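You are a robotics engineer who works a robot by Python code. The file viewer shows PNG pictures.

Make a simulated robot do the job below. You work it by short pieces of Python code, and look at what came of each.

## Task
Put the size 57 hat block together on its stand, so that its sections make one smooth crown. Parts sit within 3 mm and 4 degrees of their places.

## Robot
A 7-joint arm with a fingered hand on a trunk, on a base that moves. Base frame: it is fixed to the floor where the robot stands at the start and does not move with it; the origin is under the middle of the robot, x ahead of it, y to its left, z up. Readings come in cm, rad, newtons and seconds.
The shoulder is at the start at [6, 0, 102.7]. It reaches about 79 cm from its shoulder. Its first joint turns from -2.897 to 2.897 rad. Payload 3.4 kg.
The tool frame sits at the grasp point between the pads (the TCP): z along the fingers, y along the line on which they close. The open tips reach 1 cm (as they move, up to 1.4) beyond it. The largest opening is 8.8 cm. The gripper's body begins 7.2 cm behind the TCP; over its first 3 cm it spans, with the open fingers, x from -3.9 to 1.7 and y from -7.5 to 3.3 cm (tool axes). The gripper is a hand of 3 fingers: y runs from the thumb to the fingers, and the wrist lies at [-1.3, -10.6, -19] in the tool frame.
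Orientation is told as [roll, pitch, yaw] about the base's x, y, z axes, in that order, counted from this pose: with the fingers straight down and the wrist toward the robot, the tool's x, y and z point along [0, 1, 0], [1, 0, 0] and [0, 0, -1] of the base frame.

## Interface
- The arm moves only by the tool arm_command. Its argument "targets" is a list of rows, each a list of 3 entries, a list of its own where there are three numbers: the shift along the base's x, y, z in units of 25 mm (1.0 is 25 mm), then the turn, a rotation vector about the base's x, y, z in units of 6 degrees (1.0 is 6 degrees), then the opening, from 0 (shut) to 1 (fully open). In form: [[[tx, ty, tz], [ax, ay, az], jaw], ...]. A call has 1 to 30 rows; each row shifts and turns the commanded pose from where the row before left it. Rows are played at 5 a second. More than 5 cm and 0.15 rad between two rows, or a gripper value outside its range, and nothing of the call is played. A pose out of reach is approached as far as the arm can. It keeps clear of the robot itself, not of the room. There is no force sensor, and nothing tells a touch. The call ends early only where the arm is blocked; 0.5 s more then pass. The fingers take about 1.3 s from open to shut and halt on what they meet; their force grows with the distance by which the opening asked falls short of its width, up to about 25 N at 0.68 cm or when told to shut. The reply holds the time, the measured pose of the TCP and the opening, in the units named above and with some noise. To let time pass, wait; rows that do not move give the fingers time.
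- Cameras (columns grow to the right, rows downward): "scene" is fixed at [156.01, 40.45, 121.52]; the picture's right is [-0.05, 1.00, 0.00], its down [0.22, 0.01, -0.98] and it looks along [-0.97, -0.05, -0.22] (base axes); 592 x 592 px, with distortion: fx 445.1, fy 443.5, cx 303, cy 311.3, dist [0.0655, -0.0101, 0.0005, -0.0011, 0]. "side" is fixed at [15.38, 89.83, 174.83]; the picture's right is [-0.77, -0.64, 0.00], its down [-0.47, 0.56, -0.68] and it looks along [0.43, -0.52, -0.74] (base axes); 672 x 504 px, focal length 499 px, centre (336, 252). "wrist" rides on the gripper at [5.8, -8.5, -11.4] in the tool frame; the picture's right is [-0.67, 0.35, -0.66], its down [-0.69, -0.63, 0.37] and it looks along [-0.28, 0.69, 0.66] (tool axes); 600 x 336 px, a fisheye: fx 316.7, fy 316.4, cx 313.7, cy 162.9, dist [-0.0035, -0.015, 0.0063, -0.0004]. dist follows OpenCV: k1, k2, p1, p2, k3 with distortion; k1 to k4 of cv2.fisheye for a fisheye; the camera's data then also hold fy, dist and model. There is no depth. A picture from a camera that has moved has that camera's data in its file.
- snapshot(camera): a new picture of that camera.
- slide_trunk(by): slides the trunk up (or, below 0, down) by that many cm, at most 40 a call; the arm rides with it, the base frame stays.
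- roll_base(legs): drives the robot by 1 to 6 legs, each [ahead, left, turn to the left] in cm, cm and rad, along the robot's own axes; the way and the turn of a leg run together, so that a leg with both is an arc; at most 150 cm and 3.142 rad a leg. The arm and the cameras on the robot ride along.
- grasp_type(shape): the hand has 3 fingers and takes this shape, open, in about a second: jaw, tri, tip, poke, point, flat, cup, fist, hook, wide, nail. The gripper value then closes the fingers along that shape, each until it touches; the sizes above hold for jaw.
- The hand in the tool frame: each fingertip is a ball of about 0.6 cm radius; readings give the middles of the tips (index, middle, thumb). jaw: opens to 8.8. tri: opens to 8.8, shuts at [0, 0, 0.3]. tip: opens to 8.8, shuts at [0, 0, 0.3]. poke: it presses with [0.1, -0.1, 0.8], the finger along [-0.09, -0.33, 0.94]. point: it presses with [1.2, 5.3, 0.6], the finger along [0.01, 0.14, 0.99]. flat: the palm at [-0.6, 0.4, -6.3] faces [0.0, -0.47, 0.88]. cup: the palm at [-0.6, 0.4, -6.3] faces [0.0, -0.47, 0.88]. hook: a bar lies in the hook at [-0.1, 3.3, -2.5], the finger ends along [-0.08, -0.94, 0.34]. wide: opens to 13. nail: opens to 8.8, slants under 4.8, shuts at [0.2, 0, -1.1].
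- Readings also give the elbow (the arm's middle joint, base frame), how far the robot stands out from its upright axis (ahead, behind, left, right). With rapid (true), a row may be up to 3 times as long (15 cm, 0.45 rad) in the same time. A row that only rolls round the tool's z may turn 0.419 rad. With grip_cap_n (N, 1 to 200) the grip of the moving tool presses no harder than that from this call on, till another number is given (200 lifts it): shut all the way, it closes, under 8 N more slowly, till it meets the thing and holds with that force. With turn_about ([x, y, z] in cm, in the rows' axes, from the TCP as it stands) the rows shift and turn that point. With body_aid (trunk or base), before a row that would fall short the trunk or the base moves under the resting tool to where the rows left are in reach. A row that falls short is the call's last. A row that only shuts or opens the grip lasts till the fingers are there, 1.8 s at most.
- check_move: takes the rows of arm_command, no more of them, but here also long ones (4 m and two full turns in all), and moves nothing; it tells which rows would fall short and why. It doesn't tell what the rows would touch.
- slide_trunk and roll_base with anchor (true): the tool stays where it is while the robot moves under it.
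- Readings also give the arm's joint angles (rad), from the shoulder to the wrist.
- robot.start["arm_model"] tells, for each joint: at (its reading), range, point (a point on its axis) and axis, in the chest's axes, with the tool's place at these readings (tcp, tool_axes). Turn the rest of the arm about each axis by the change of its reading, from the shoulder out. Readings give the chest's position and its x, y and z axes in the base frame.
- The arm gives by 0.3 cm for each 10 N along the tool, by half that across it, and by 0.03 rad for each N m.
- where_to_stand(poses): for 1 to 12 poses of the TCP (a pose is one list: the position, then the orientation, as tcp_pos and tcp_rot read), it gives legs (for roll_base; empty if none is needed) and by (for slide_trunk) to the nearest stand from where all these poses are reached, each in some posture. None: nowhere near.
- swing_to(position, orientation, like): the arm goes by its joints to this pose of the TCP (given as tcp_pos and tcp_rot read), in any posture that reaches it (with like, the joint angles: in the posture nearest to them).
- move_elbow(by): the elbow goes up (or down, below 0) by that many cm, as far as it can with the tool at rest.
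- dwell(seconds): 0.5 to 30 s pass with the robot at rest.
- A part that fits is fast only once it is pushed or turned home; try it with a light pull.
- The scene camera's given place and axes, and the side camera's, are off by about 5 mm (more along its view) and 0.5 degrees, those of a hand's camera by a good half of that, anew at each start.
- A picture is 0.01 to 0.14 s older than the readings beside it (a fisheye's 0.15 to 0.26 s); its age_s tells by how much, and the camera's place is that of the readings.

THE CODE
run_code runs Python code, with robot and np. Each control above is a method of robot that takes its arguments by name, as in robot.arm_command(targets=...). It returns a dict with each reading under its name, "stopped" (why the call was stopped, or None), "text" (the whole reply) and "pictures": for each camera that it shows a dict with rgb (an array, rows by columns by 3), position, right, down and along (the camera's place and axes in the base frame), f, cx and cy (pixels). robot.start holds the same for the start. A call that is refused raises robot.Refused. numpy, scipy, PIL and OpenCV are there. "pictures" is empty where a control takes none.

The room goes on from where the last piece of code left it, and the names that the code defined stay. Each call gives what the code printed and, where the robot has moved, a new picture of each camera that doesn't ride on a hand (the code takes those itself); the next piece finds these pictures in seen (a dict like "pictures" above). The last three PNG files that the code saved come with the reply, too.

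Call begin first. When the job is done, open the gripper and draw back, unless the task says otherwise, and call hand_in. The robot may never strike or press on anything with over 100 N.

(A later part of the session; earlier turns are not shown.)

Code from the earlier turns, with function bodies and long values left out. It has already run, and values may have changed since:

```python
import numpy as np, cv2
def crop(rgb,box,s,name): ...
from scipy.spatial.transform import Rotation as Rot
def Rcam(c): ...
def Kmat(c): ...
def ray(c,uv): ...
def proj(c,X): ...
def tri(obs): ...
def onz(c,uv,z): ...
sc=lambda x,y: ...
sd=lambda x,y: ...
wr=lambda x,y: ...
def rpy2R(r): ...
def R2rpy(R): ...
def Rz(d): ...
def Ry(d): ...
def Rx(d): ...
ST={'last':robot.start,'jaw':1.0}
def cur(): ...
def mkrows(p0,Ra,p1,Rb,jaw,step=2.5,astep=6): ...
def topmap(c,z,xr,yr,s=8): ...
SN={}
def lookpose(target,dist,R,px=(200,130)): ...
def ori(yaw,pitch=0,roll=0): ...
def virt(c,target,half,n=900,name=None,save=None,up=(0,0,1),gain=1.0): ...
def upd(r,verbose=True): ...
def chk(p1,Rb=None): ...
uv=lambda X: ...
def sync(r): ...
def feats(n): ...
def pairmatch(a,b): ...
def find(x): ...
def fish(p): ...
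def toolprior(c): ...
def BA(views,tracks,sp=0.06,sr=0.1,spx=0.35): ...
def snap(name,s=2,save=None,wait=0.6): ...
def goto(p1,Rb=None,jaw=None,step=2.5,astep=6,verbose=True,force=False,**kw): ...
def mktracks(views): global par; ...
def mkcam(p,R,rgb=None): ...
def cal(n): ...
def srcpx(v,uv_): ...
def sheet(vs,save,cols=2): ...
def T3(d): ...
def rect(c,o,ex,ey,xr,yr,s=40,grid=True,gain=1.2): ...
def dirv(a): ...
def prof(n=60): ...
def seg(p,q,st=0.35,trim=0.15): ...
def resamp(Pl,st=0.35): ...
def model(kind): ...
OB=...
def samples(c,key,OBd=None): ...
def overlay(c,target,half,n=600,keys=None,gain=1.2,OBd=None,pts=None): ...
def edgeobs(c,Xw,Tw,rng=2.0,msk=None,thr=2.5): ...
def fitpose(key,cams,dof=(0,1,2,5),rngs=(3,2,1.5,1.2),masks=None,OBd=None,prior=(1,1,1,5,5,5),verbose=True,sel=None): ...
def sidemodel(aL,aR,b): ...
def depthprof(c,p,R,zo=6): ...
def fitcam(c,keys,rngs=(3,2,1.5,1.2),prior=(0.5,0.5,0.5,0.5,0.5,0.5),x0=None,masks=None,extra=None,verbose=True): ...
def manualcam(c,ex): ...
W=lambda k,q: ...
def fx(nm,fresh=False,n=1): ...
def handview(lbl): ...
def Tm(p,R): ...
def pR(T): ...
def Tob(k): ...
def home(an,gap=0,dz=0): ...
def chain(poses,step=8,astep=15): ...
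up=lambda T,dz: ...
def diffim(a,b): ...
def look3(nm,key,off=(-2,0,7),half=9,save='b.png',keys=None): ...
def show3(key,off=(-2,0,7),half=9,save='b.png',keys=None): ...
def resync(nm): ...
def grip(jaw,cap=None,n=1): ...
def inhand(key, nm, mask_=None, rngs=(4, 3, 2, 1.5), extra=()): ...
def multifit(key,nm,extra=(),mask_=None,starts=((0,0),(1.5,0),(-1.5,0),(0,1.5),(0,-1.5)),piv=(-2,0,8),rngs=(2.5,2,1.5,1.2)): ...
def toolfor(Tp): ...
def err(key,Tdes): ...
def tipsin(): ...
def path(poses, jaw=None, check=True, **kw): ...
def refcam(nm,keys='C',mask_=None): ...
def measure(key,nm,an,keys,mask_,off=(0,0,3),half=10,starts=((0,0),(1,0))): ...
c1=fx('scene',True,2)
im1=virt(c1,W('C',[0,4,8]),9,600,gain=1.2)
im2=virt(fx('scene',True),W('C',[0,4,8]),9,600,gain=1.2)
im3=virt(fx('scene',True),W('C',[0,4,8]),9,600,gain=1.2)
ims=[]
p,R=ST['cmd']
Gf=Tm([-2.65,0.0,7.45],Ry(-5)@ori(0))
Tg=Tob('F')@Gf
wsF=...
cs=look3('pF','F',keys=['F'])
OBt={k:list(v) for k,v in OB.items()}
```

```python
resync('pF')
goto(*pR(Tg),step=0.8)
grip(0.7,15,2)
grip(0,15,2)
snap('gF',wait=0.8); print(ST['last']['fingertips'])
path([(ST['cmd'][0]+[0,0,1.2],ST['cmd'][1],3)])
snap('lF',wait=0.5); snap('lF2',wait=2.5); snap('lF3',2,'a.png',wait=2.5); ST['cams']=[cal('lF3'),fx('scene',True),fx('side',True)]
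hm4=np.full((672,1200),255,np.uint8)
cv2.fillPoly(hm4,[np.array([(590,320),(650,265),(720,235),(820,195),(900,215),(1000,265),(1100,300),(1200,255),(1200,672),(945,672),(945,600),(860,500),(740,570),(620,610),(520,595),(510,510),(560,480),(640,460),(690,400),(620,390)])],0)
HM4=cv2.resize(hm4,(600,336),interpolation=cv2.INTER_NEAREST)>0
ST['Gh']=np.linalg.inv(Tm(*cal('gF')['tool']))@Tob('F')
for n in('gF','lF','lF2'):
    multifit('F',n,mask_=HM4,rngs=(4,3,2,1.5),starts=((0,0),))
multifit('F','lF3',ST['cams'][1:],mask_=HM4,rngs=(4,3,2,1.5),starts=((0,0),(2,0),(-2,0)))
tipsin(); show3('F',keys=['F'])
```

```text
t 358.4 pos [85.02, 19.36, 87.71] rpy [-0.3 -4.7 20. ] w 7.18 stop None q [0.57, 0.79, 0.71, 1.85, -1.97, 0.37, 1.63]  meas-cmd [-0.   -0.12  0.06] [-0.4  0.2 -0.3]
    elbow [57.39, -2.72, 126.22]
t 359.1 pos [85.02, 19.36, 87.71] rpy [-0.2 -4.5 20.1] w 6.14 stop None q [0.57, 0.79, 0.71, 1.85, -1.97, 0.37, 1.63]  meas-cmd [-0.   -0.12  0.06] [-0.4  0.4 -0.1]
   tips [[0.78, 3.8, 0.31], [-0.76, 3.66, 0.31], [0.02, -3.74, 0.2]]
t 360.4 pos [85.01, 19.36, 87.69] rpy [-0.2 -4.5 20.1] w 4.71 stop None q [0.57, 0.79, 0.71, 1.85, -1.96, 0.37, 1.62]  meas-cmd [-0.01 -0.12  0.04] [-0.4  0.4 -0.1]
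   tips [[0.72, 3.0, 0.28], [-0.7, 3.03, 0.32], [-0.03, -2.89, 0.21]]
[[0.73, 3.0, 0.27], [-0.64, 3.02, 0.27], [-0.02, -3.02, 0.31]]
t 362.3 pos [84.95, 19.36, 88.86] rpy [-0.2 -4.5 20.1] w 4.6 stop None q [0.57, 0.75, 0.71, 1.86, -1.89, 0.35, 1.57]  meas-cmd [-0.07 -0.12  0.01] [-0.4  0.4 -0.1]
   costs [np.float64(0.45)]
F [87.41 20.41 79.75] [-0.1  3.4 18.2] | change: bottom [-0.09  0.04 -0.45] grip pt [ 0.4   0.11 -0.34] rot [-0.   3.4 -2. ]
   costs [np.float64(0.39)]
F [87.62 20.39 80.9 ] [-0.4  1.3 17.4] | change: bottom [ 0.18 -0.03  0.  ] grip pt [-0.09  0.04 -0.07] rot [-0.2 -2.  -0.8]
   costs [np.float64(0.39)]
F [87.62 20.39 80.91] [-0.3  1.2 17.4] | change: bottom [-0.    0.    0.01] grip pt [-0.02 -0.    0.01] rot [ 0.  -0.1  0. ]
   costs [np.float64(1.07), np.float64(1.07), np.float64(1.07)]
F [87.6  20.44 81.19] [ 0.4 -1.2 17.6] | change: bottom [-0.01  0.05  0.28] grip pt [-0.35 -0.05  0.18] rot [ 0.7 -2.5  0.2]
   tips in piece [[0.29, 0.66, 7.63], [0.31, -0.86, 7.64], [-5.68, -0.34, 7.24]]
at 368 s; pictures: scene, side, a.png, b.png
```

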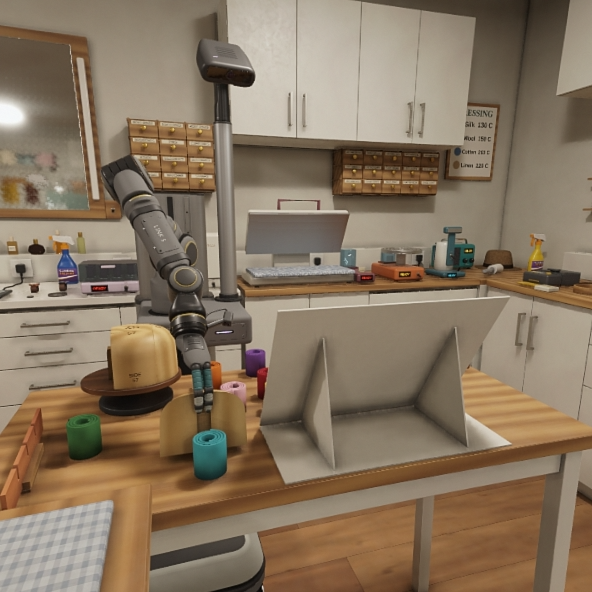

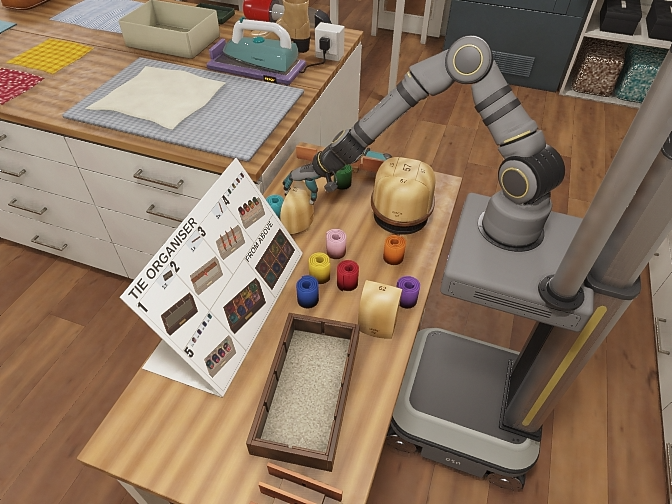

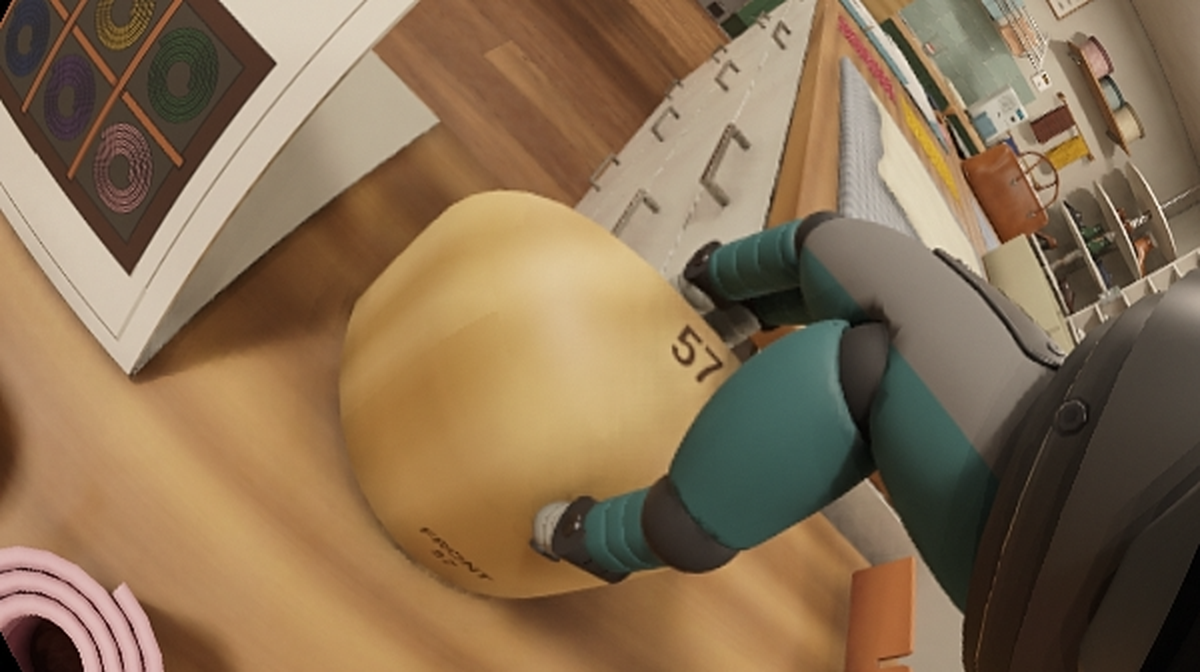

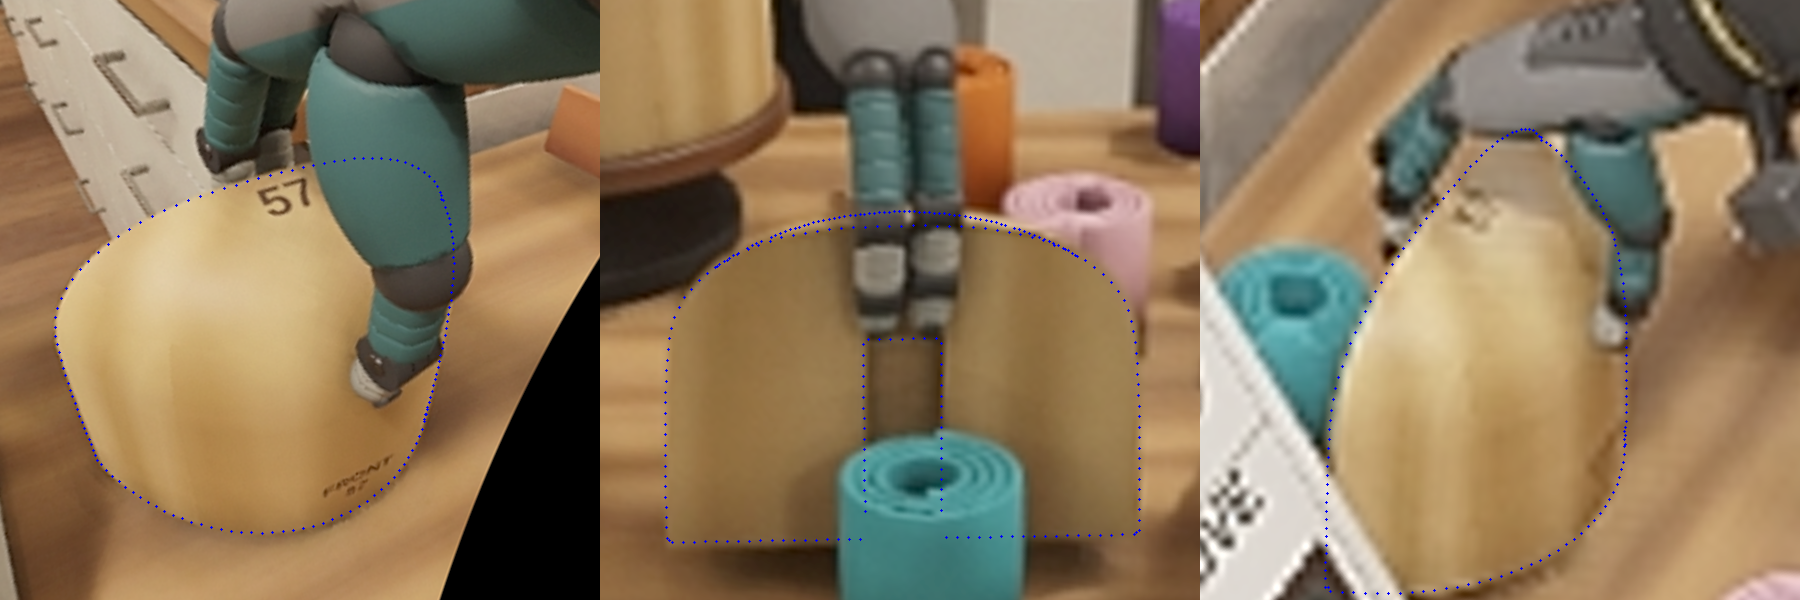

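```python
resync('lF3')
wsF[0]=Tm([87.2,20.2,87],Rz(18))
path([(*toolfor(wsF[0]),5),(*toolfor(wsF[1]),6),(*toolfor(wsF[2]),10)])
path([(*toolfor(wsF[3]),14),(*toolfor(wsF[4]),9)])
def measure2(key,nm,an,keys,mask_,off=(0,0,3),half=10,starts=((0,0),(1.5,0),(-1.5,0)),usewrist=True):
    cs=look3(nm,key); OB[key][1],OB[key][2]=pR(Tm(*cs[0]['tool'])@ST['Gh'])
    multifit(key,nm,cs[1:],mask_=mask_,starts=starts); d=err(key,home(an)); tipsin()
    OBt={k:list(v) for k,v in OB.items()}; fitpose(key,cs[1:],dof=range(6),OBd=OBt,rngs=(2,1.5,1.2),verbose=False)
    d2=np.linalg.inv(home(an))@Tm(*OBt[key][1:]); print('   fixed cams only: bottom',d2[:3,3].round(2),'rot',np.degrees(Rot.from_matrix(d2[:3,:3]).as_rotvec()).round(1))
    show3(key,off=off,half=half,keys=[key]+list(keys)); return d,d2
measure2('F','hF',270,'CASB',HM4,half=11);
```

```text
t 373.3 pos [83.52, 2.86, 102.16] rpy [-0.4 -3.4 52.3] w 4.55 stop None q [1.52, 1.1, 1.57, 1.74, -0.8, 0.84, -0.5]  meas-cmd [ 0.1   0.04 -0.07] [ 0.2  0.1 -0.1]
t 378.3 pos [70.56, -9.23, 101.78] rpy [ -0.2  -3.6 116.1] w 4.49 stop None q [1.67, 1.4, 1.72, 1.57, -0.68, 1.8, -1.62]  meas-cmd [ 0.08  0.17 -0.02] [ 0.   0.4 -0.2]
   costs [np.float64(0.7), np.float64(0.71), np.float64(0.71)]
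F [69.17 -6.88 94.07] [  1.1  -1.3 115. ] | change: bottom [0.11 0.09 0.02] grip pt [-0.03 -0.05 -0.01] rot [ 0.8 -1.   1.1]
   rel to target: bottom [-3.36 -0.02  7.8 ] rot [ 1.1 -1.3  1.1]
   tips in piece [[0.33, 0.67, 7.59], [0.41, -0.7, 7.57], [-5.58, -0.2, 7.32]]
   fixed cams only: bottom [-3.28 -0.04  7.75] rot [ 1.2 -3.   2. ]
at 379 s; pictures: scene, side, a.png, b.png
```

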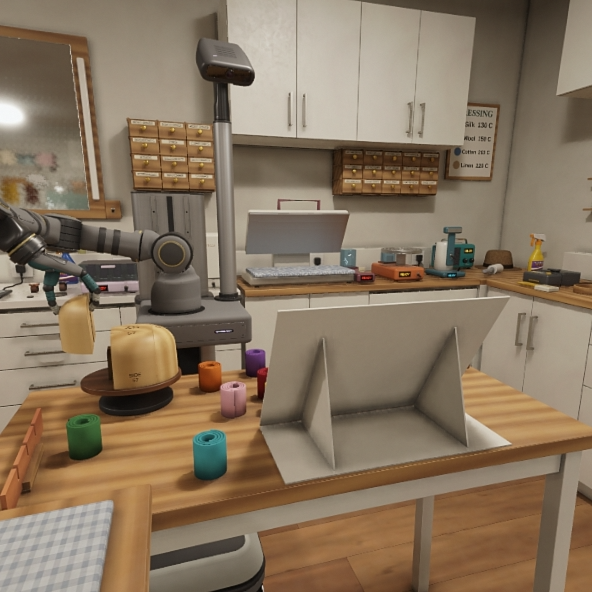

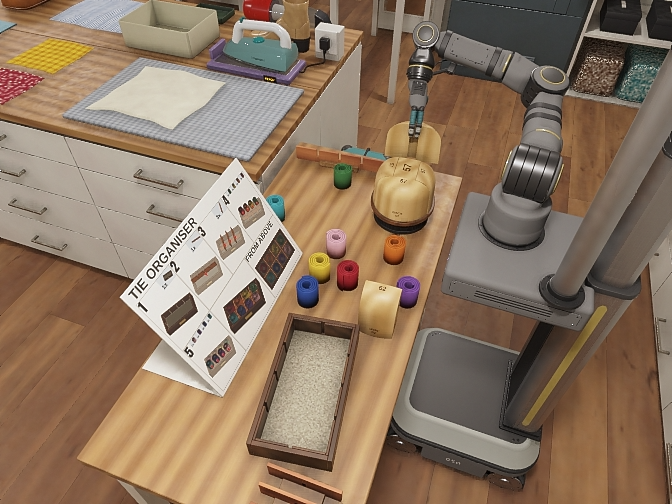

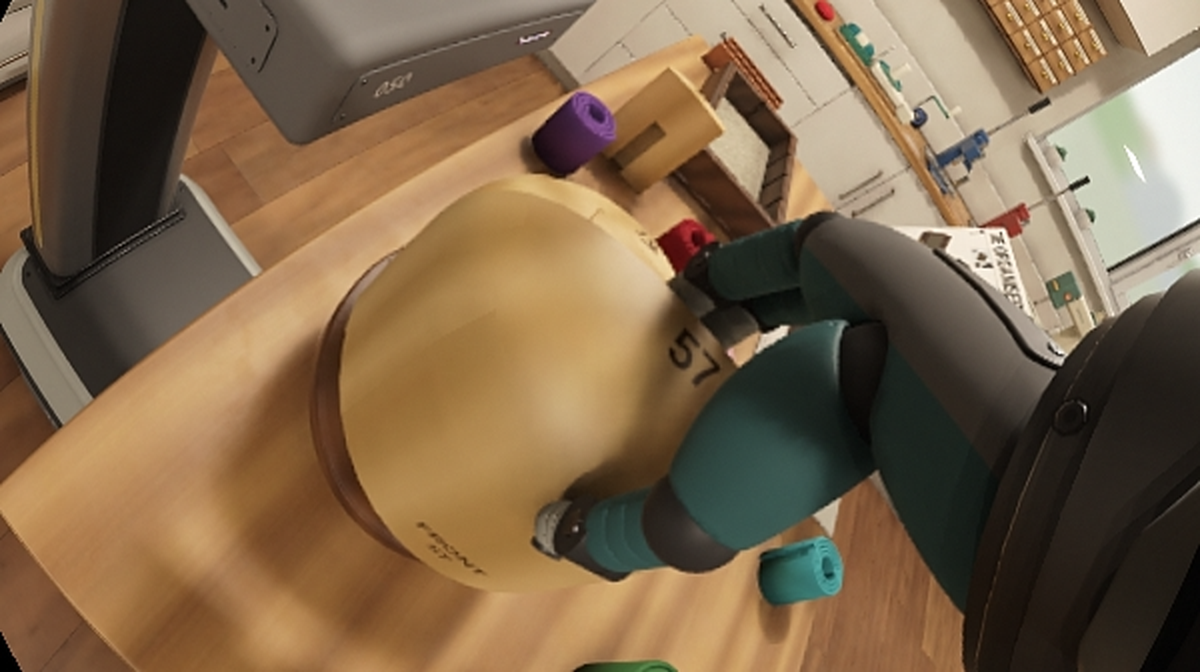

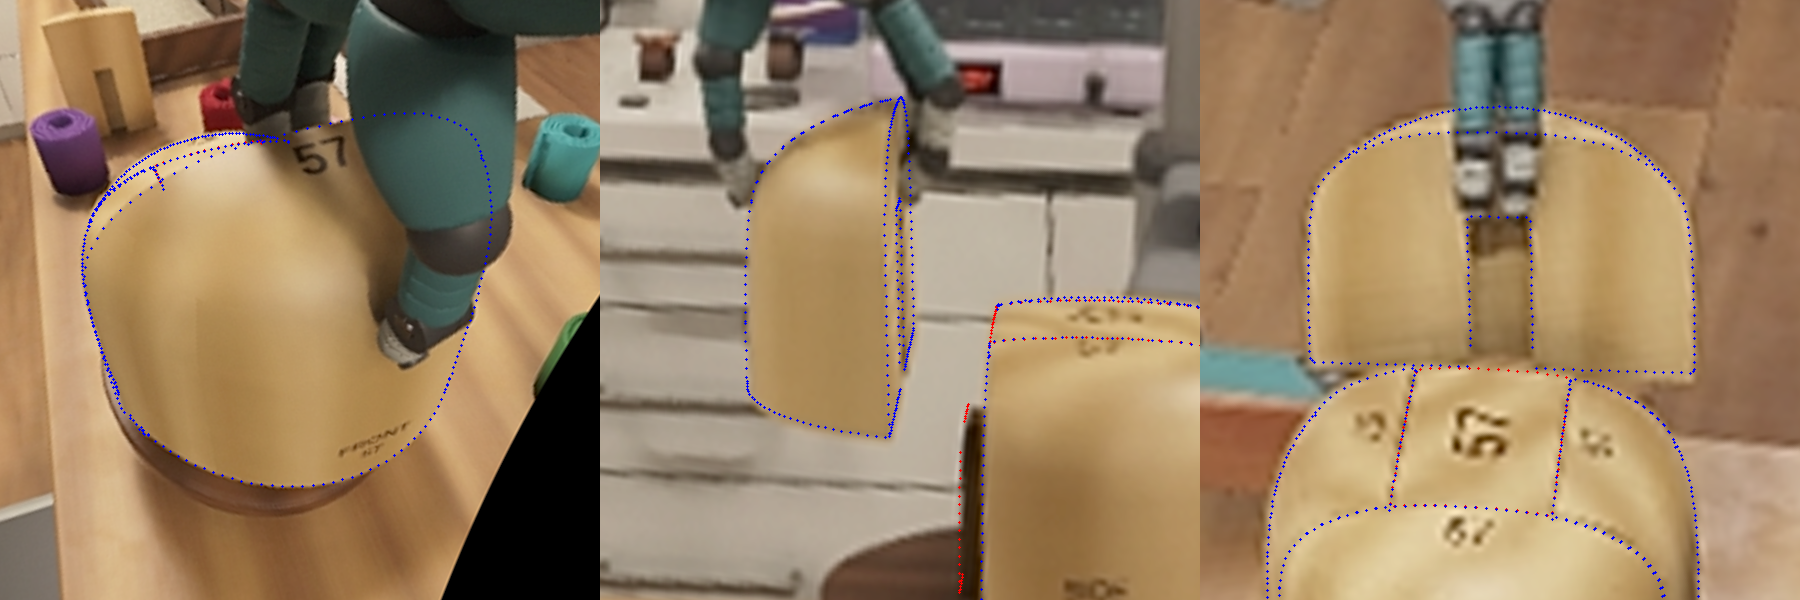

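```python
def setpose(key,nm,Tp): OB[key][1],OB[key][2]=pR(Tp); ST['Gh']=np.linalg.inv(Tm(*cal(nm)['tool']))@Tp
setpose('F','hF',home(270)@Tm([-3.25,-0.04,7.72],Rot.from_rotvec(np.radians([1.2,-2.5,1.8])).as_matrix()))
resync('hF')
path([(*toolfor(home(270,1.6,7.4)),6)])
d,d2=measure2('F','hF2',270,'CASB',HM4,half=9,off=(0,0,3));
OB['F'][1],OB['F'][2]=pR(home(270)@d2)
sheet([overlay(c,W('F',(0,0,3)),9,800,list('FCAS')) for c in ST['cams'][1:]],'c.png')
```

```text
t 380.4 pos [69.37, -7.5, 101.56] rpy [ -1.5  -1.  114.3] w 4.49 stop None q [1.74, 1.38, 1.74, 1.72, -0.69, 1.7, -1.56]  meas-cmd [-0.19  0.14 -0.  ] [-0.1 -0.2 -0.2]
   costs [np.float64(0.71), np.float64(0.71), np.float64(0.72)]
F [68.32 -5.34 93.81] [  1.7   1.3 115.9] | change: bottom [-0.14  0.07  0.13] grip pt [ 0.03 -0.26  0.17] rot [1.9 1.2 2.2]
   rel to target: bottom [-1.6   0.14  7.54] rot [1.7 1.3 2. ]
   tips in piece [[0.4, 0.85, 7.52], [0.27, -0.63, 7.61], [-5.54, 0.27, 7.26]]
   fixed cams only: bottom [-1.71  0.16  7.5 ] rot [1.7 1.9 2.2]
at 381 s; pictures: scene, side, a.png, b.png, c.png
```

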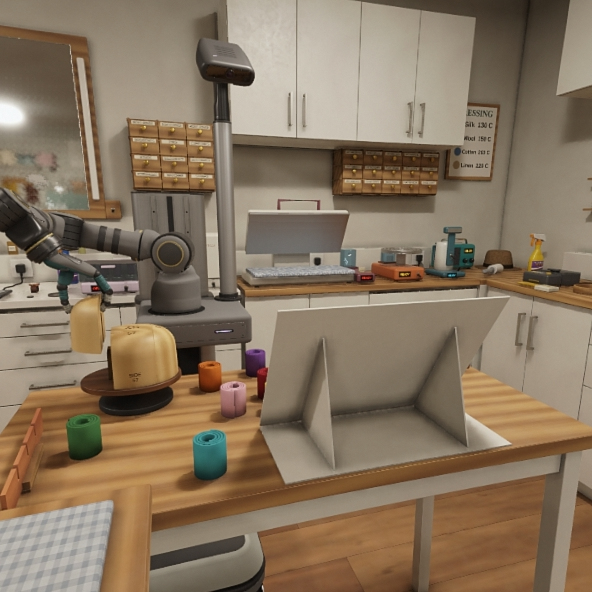

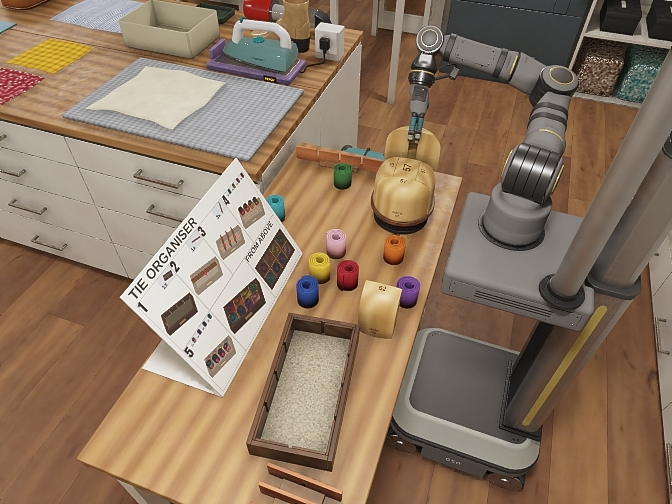

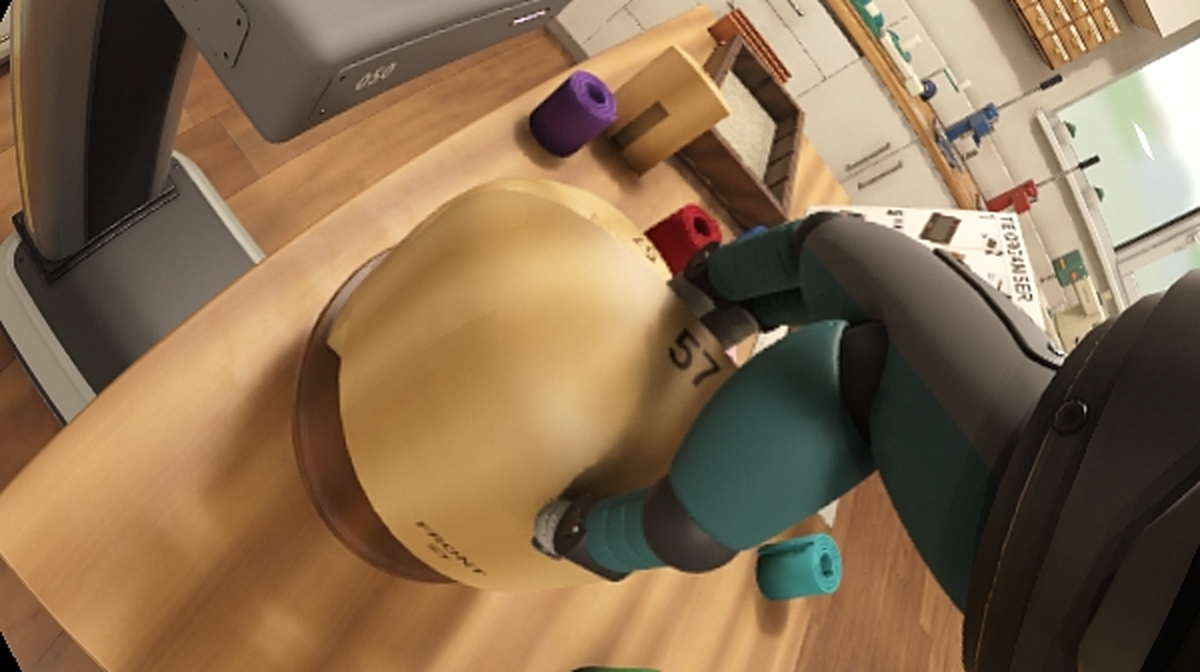

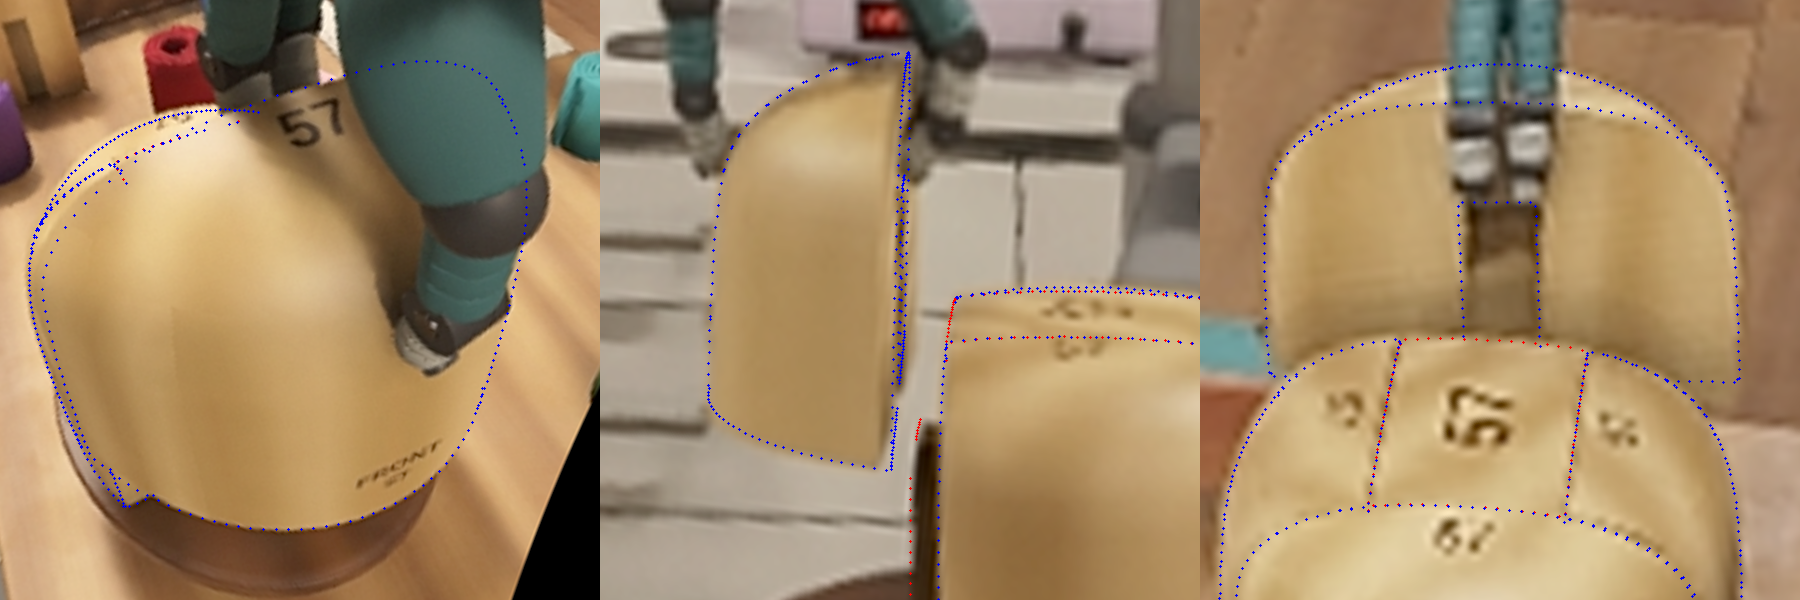

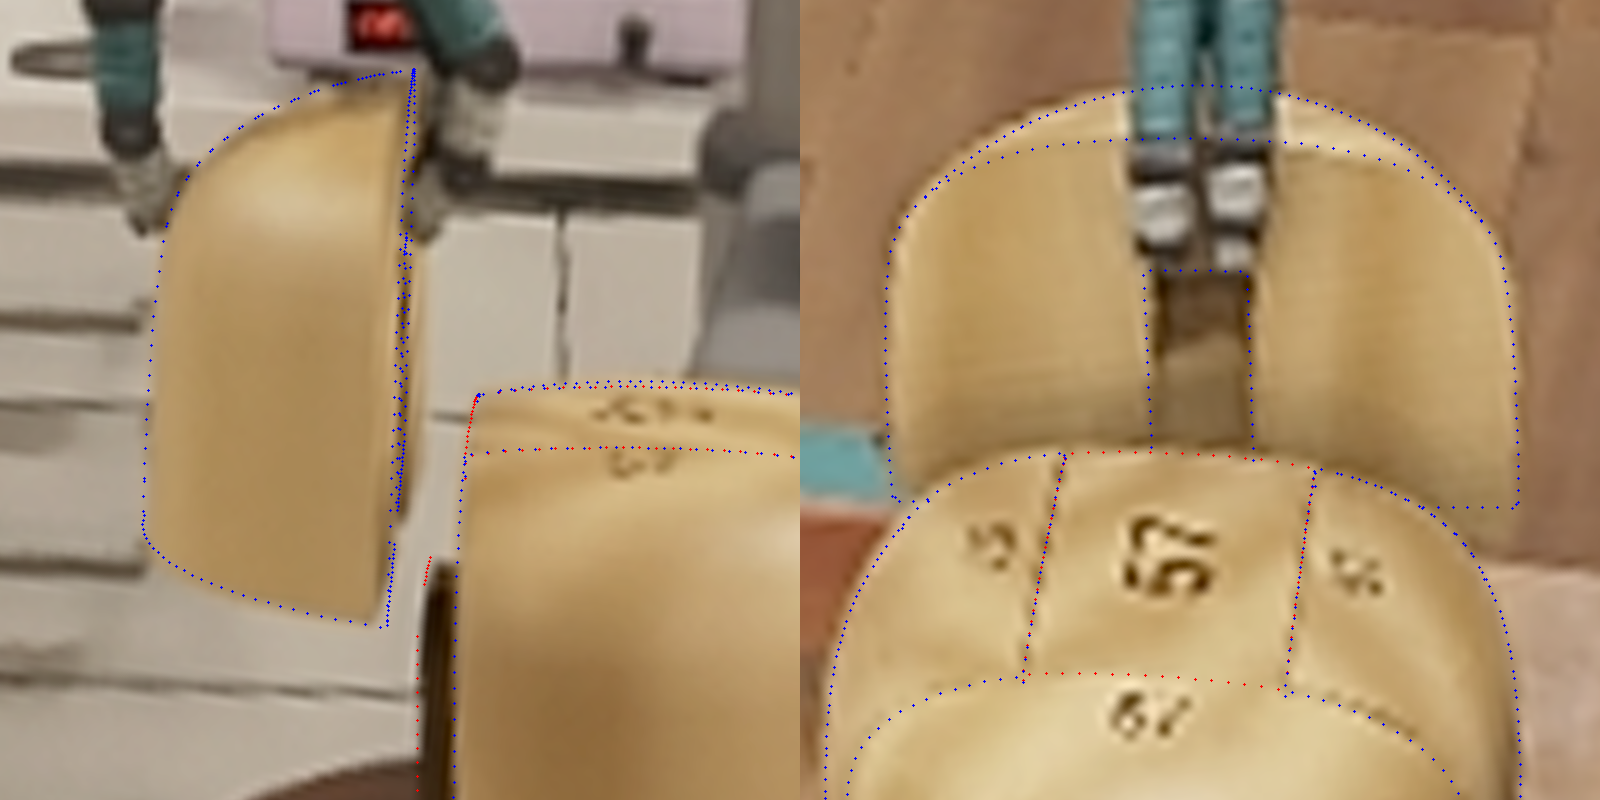

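```python
cs=ST['cams']; out=[]
for yaw in(-3,-1.5,0,1.5):
    for pit in(-1,1):
        for dx,dz in((-1.6,7.4),(-1.45,7.25)):
            OBt={k:list(v) for k,v in OB.items()}; OBt['F'][1],OBt['F'][2]=pR(home(270)@Tm([dx,0.1,dz],Rot.from_rotvec(np.radians([0.7,pit,yaw])).as_matrix()))
            e=fitpose('F',cs[1:],dof=range(6),OBd=OBt,rngs=(1.5,1.2,1.0),verbose=False)
            d2=np.linalg.inv(home(270))@Tm(*OBt['F'][1:]); out.append((e,d2)); print(yaw,pit,round(e,3),d2[:3,3].round(2),np.degrees(Rot.from_matrix(d2[:3,:3]).as_rotvec()).round(1))
out.sort(key=lambda t:t[0]); OB['F'][1],OB['F'][2]=pR(home(270)@out[0][1])
sheet([overlay(c,W('F',(0,0,3)),9,800,list('FCAS')) for c in ST['cams'][1:]],'c.png')
```

```text
-3 -1 0.52 [-1.6   0.16  7.47] [ 1.2  0.3 -0.5]
-3 -1 0.5 [-1.59  0.16  7.47] [ 1.2  0.3 -0.6]
-3 1 0.5 [-1.59  0.17  7.48] [ 1.3  0.3 -0.6]
-3 1 0.463 [-1.59  0.18  7.48] [ 1.4  0.4 -0.8]
-1.5 -1 0.526 [-1.6   0.16  7.47] [ 1.1  0.2 -0.4]
-1.5 -1 0.504 [-1.59  0.16  7.47] [ 1.2  0.2 -0.5]
-1.5 1 0.502 [-1.6   0.17  7.47] [ 1.2  0.4 -0.6]
-1.5 1 0.493 [-1.59  0.17  7.47] [ 1.2  0.3 -0.6]
0 -1 0.534 [-1.69  0.12  7.43] [0.7 0.5 0.6]
0 -1 0.532 [-1.61  0.15  7.46] [ 1.1  0.2 -0.3]
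0 1 0.533 [-1.66  0.13  7.44] [0.9 0.4 0.2]
0 1 0.708 [-1.58  0.18  7.55] [1.8 1.6 1.5]
1.5 -1 0.525 [-1.67  0.11  7.42] [0.6 0.2 1.1]
1.5 -1 0.647 [-1.63  0.14  7.47] [1.3 0.8 2.4]
1.5 1 0.663 [-1.68  0.15  7.5 ] [1.5 1.6 2. ]
1.5 1 0.658 [-1.6   0.16  7.51] [1.7 1.2 2.1]
at 381 s; pictures: c.png
```

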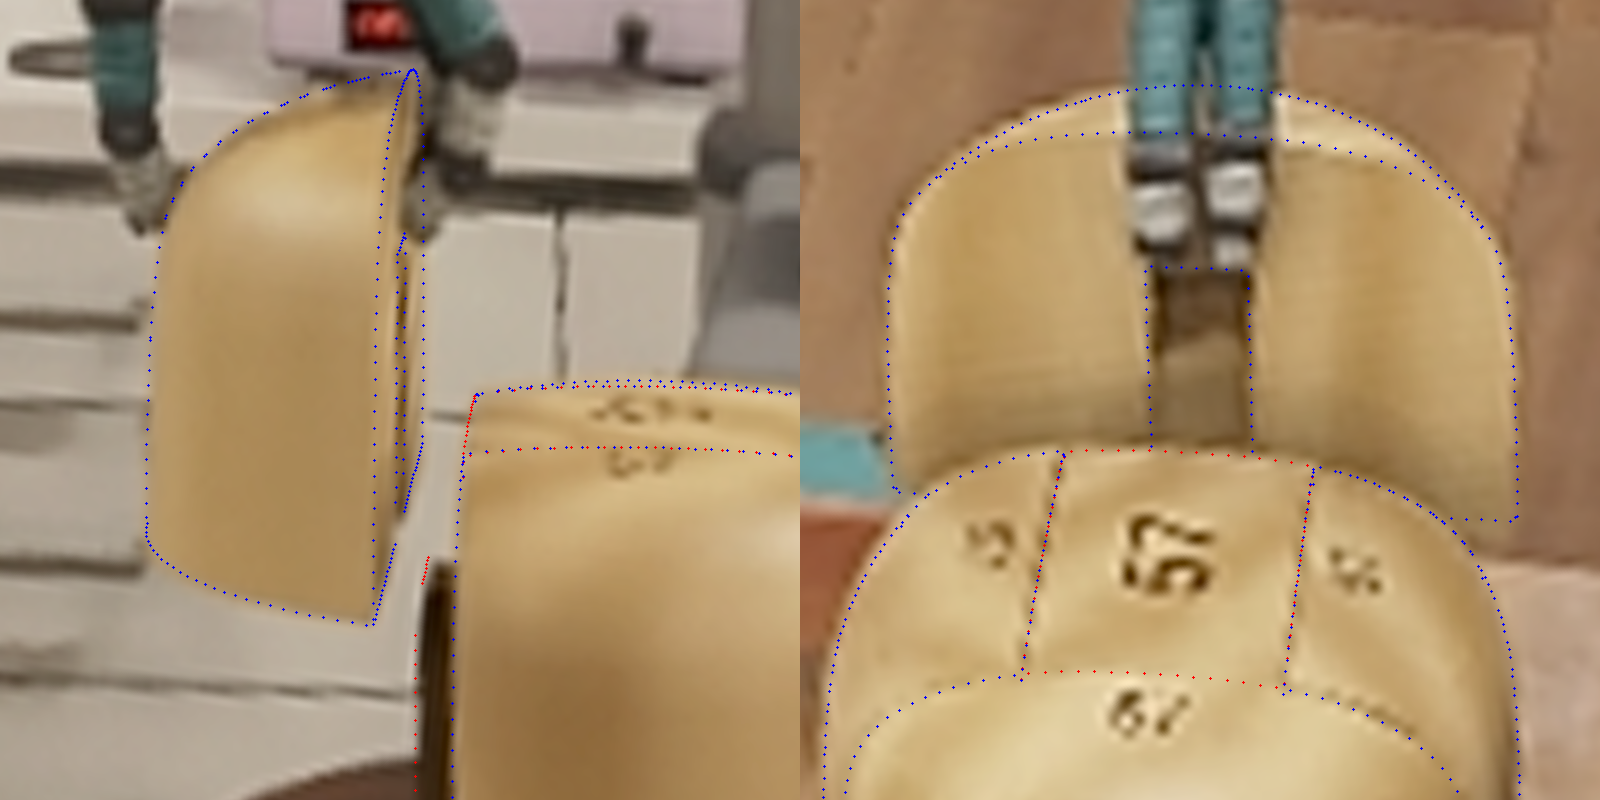

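```python
setpose('F','hF2',home(270)@Tm([-1.53,0.2,7.45],Rot.from_rotvec(np.radians([1.3,0.3,-0.8])).as_matrix()))
resync('hF2')
path([(*toolfor(home(270,0.45,7.3)),4)])
def fixedfit(nm,gap,dz):
    cs=look3(nm,'F'); out=[]
    for yaw in(-1.5,0,1):
        for pit in(-0.7,0.7):
            OBt={k:list(v) for k,v in OB.items()}; OBt['F'][1],OBt['F'][2]=pR(home(270,gap,dz)@Tm([0,0,0],Rot.from_rotvec(np.radians([0,pit,yaw])).as_matrix()))
            e=fitpose('F',cs[1:],dof=range(6),OBd=OBt,rngs=(1.5,1.2,1.0),verbose=False)
            d2=np.linalg.inv(home(270))@Tm(*OBt['F'][1:]); out.append((e,d2)); print(yaw,pit,round(e,3),d2[:3,3].round(2),np.degrees(Rot.from_matrix(d2[:3,:3]).as_rotvec()).round(1))
    out.sort(key=lambda t:t[0]); OB['F'][1],OB['F'][2]=pR(home(270)@out[0][1])
    sheet([overlay(c,W('F',(0,0,3)),9,800,list('FCAS')) for c in cs[1:]],'b.png'); return out[0][1]
d=fixedfit('hF3',0.45,7.3)
```

```text
t 382.2 pos [69.09, -6.7, 101.38] rpy [ -2.8  -1.4 115.3] w 4.5 stop None q [1.75, 1.39, 1.75, 1.76, -0.68, 1.68, -1.56]  meas-cmd [ 0.05 -0.14 -0.03] [0.1 0.1 0.2]
-1.5 -0.7 0.5 [-0.61 -0.33  7.31] [-2.1 -0.6 -0.6]
-1.5 0.7 0.606 [-0.68 -0.25  7.45] [-0.8  1.9 -0.2]
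0 -0.7 0.663 [-0.65 -0.31  7.35] [-1.5  0.5  1.6]
0 0.7 0.633 [-0.6  -0.29  7.41] [-1.2  0.7  1. ]
1 -0.7 0.639 [-0.62 -0.34  7.33] [-1.9 -0.2  2.1]
1 0.7 0.635 [-0.61 -0.31  7.36] [-1.4  0.4  1.8]
at 383 s; pictures: scene, side, a.png, b.png
```

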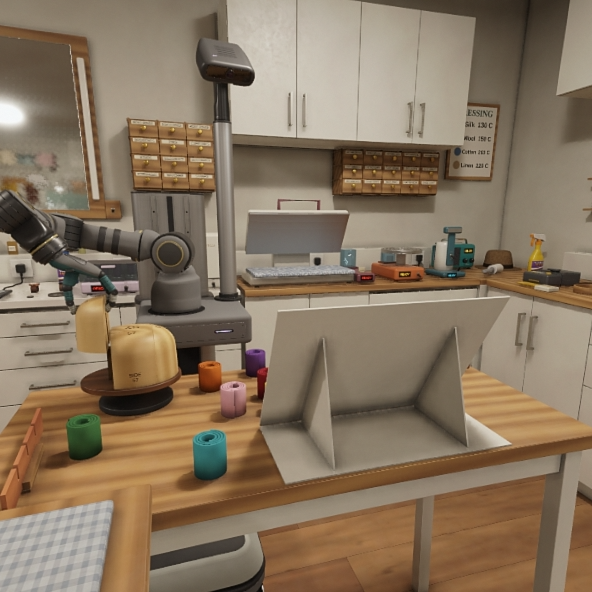

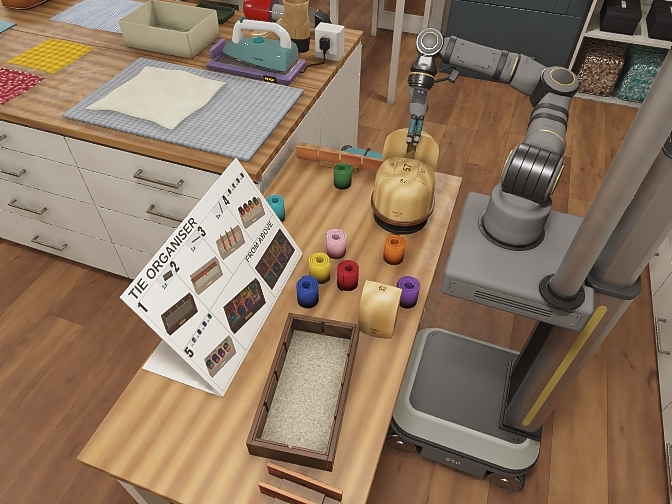

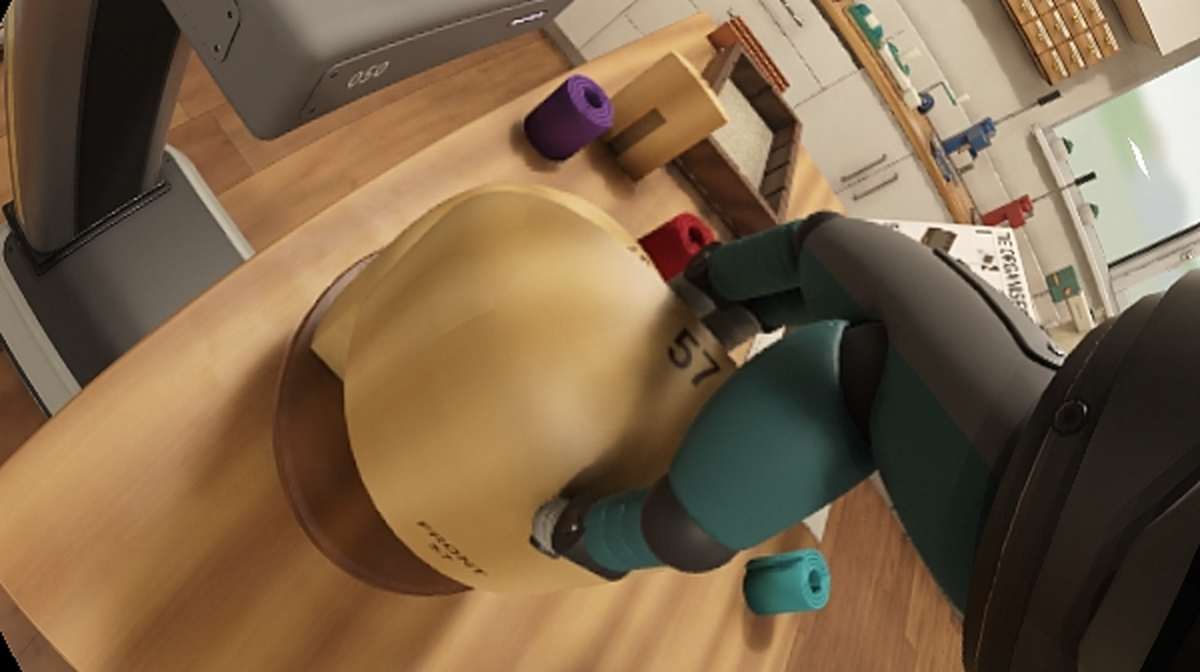

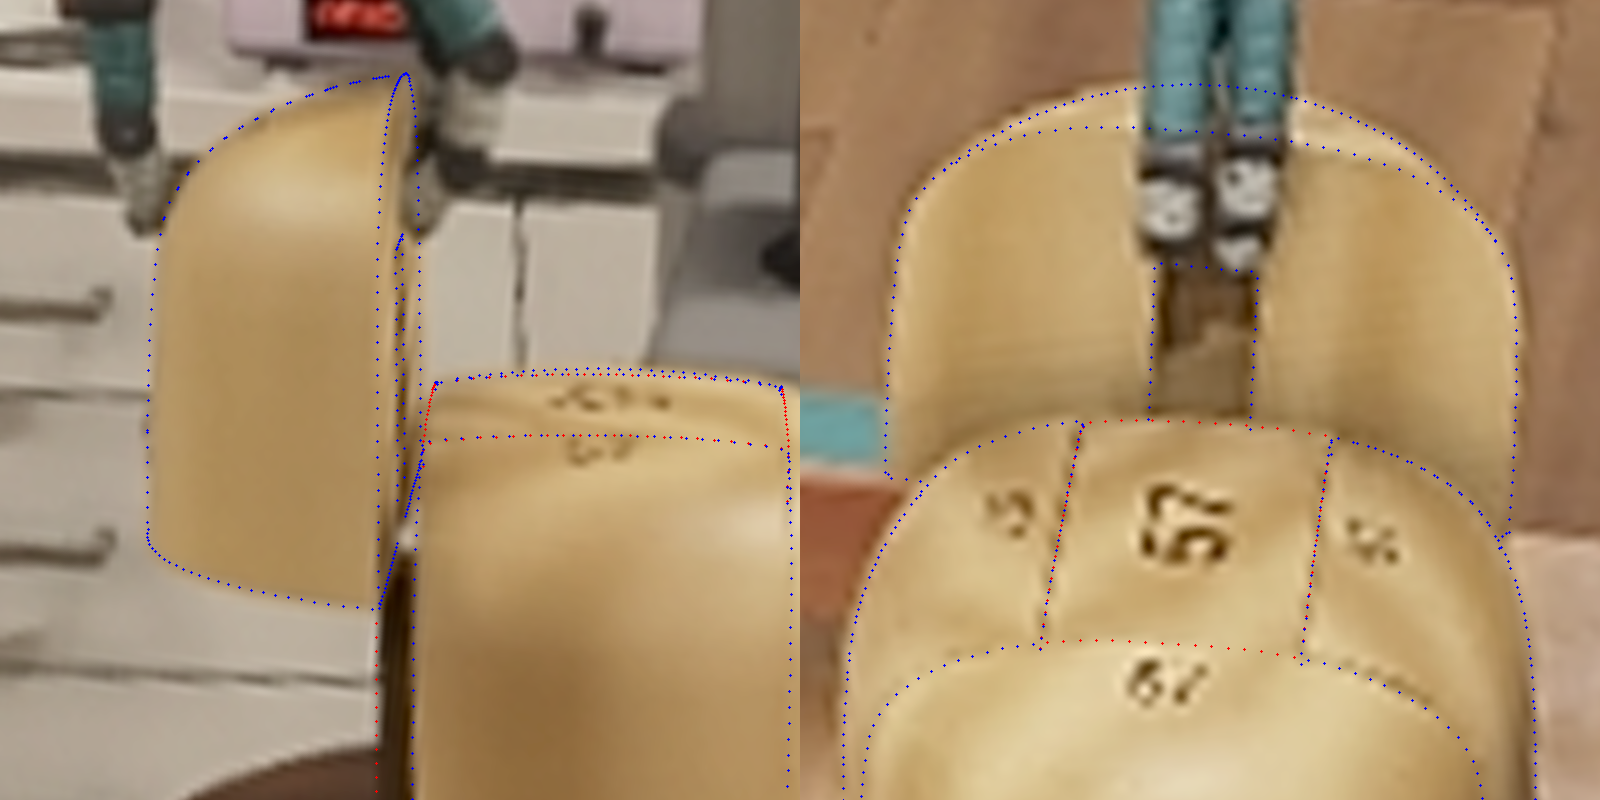

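```python
setpose('F','hF3',home(270)@Tm([-0.55,-0.31,7.31],Rot.from_rotvec(np.radians([-2.0,-0.4,-0.6])).as_matrix()))
resync('hF3')
path([(*toolfor(home(270,0.45,7.3)),3)])
print(ST['last']['fingertips'])
d=fixedfit('hF4',0.55,7.3); print(ST['last']['fingertips'])
upd(robot.dwell(seconds=1.5))
d=fixedfit('hF5',0.55,7.3); print(ST['last']['fingertips'])
sheet([np.dstack([cv2.resize(diffim(SN[a]['rgb'],SN[b]['rgb'])[60:336,140:420],None,fx=2,fy=2)]*3) for a,b in(('hF2','hF3'),('hF3','hF4'),('hF4','hF5'))],'c.png',3)
```

```text
t 383.8 pos [69.04, -6.45, 101.3] rpy [ -0.8  -1.1 115.8] w 4.44 stop None q [1.72, 1.38, 1.74, 1.74, -0.68, 1.7, -1.54]  meas-cmd [-0.1   0.14 -0.03] [-0.   0.  -0.1]
[[0.79, 2.96, 0.32], [-0.72, 3.04, 0.36], [-0.15, -2.95, 0.28]]
-1.5 -0.7 0.515 [-0.42  0.07  7.34] [-0.1  0.3  1.3]
-1.5 0.7 0.533 [-0.42  0.09  7.36] [0.2 0.7 1.2]
0 -0.7 0.54 [-0.43  0.05  7.32] [-0.4 -0.1  1.6]
0 0.7 0.542 [-0.43  0.1   7.37] [0.3 0.8 1.2]
1 -0.7 0.554 [-0.43  0.06  7.33] [-0.2  0.2  1.6]
1 0.7 0.543 [-0.43  0.1   7.37] [0.3 0.8 1.3]
[[0.79, 2.96, 0.32], [-0.72, 3.04, 0.36], [-0.15, -2.95, 0.28]]
t 385.9 pos [69.03, -6.45, 101.3] rpy [ -0.7  -1.1 115.7] w 4.48 stop None q [1.72, 1.38, 1.74, 1.74, -0.68, 1.7, -1.54]  meas-cmd [-0.11  0.14 -0.03] [-0.1  0.1 -0.2]
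-1.5 -0.7 0.499 [-0.42  0.04  7.33] [-0.1  0.   1. ]
-1.5 0.7 0.505 [-0.42  0.05  7.34] [0.1 0.1 0.9]
0 -0.7 0.469 [-0.42  0.04  7.32] [-0.1 -0.2  1. ]
0 0.7 0.525 [-0.43  0.05  7.34] [0.2 0.3 1. ]
1 -0.7 0.485 [-0.43  0.04  7.32] [ 0.  -0.   1.1]
1 0.7 0.579 [-0.48  0.07  7.35] [0.6 1.1 1.5]
[[0.79, 2.96, 0.32], [-0.81, 2.98, 0.32], [-0.08, -2.84, 0.28]]
at 387 s; pictures: scene, side, a.png, b.png, c.png
```

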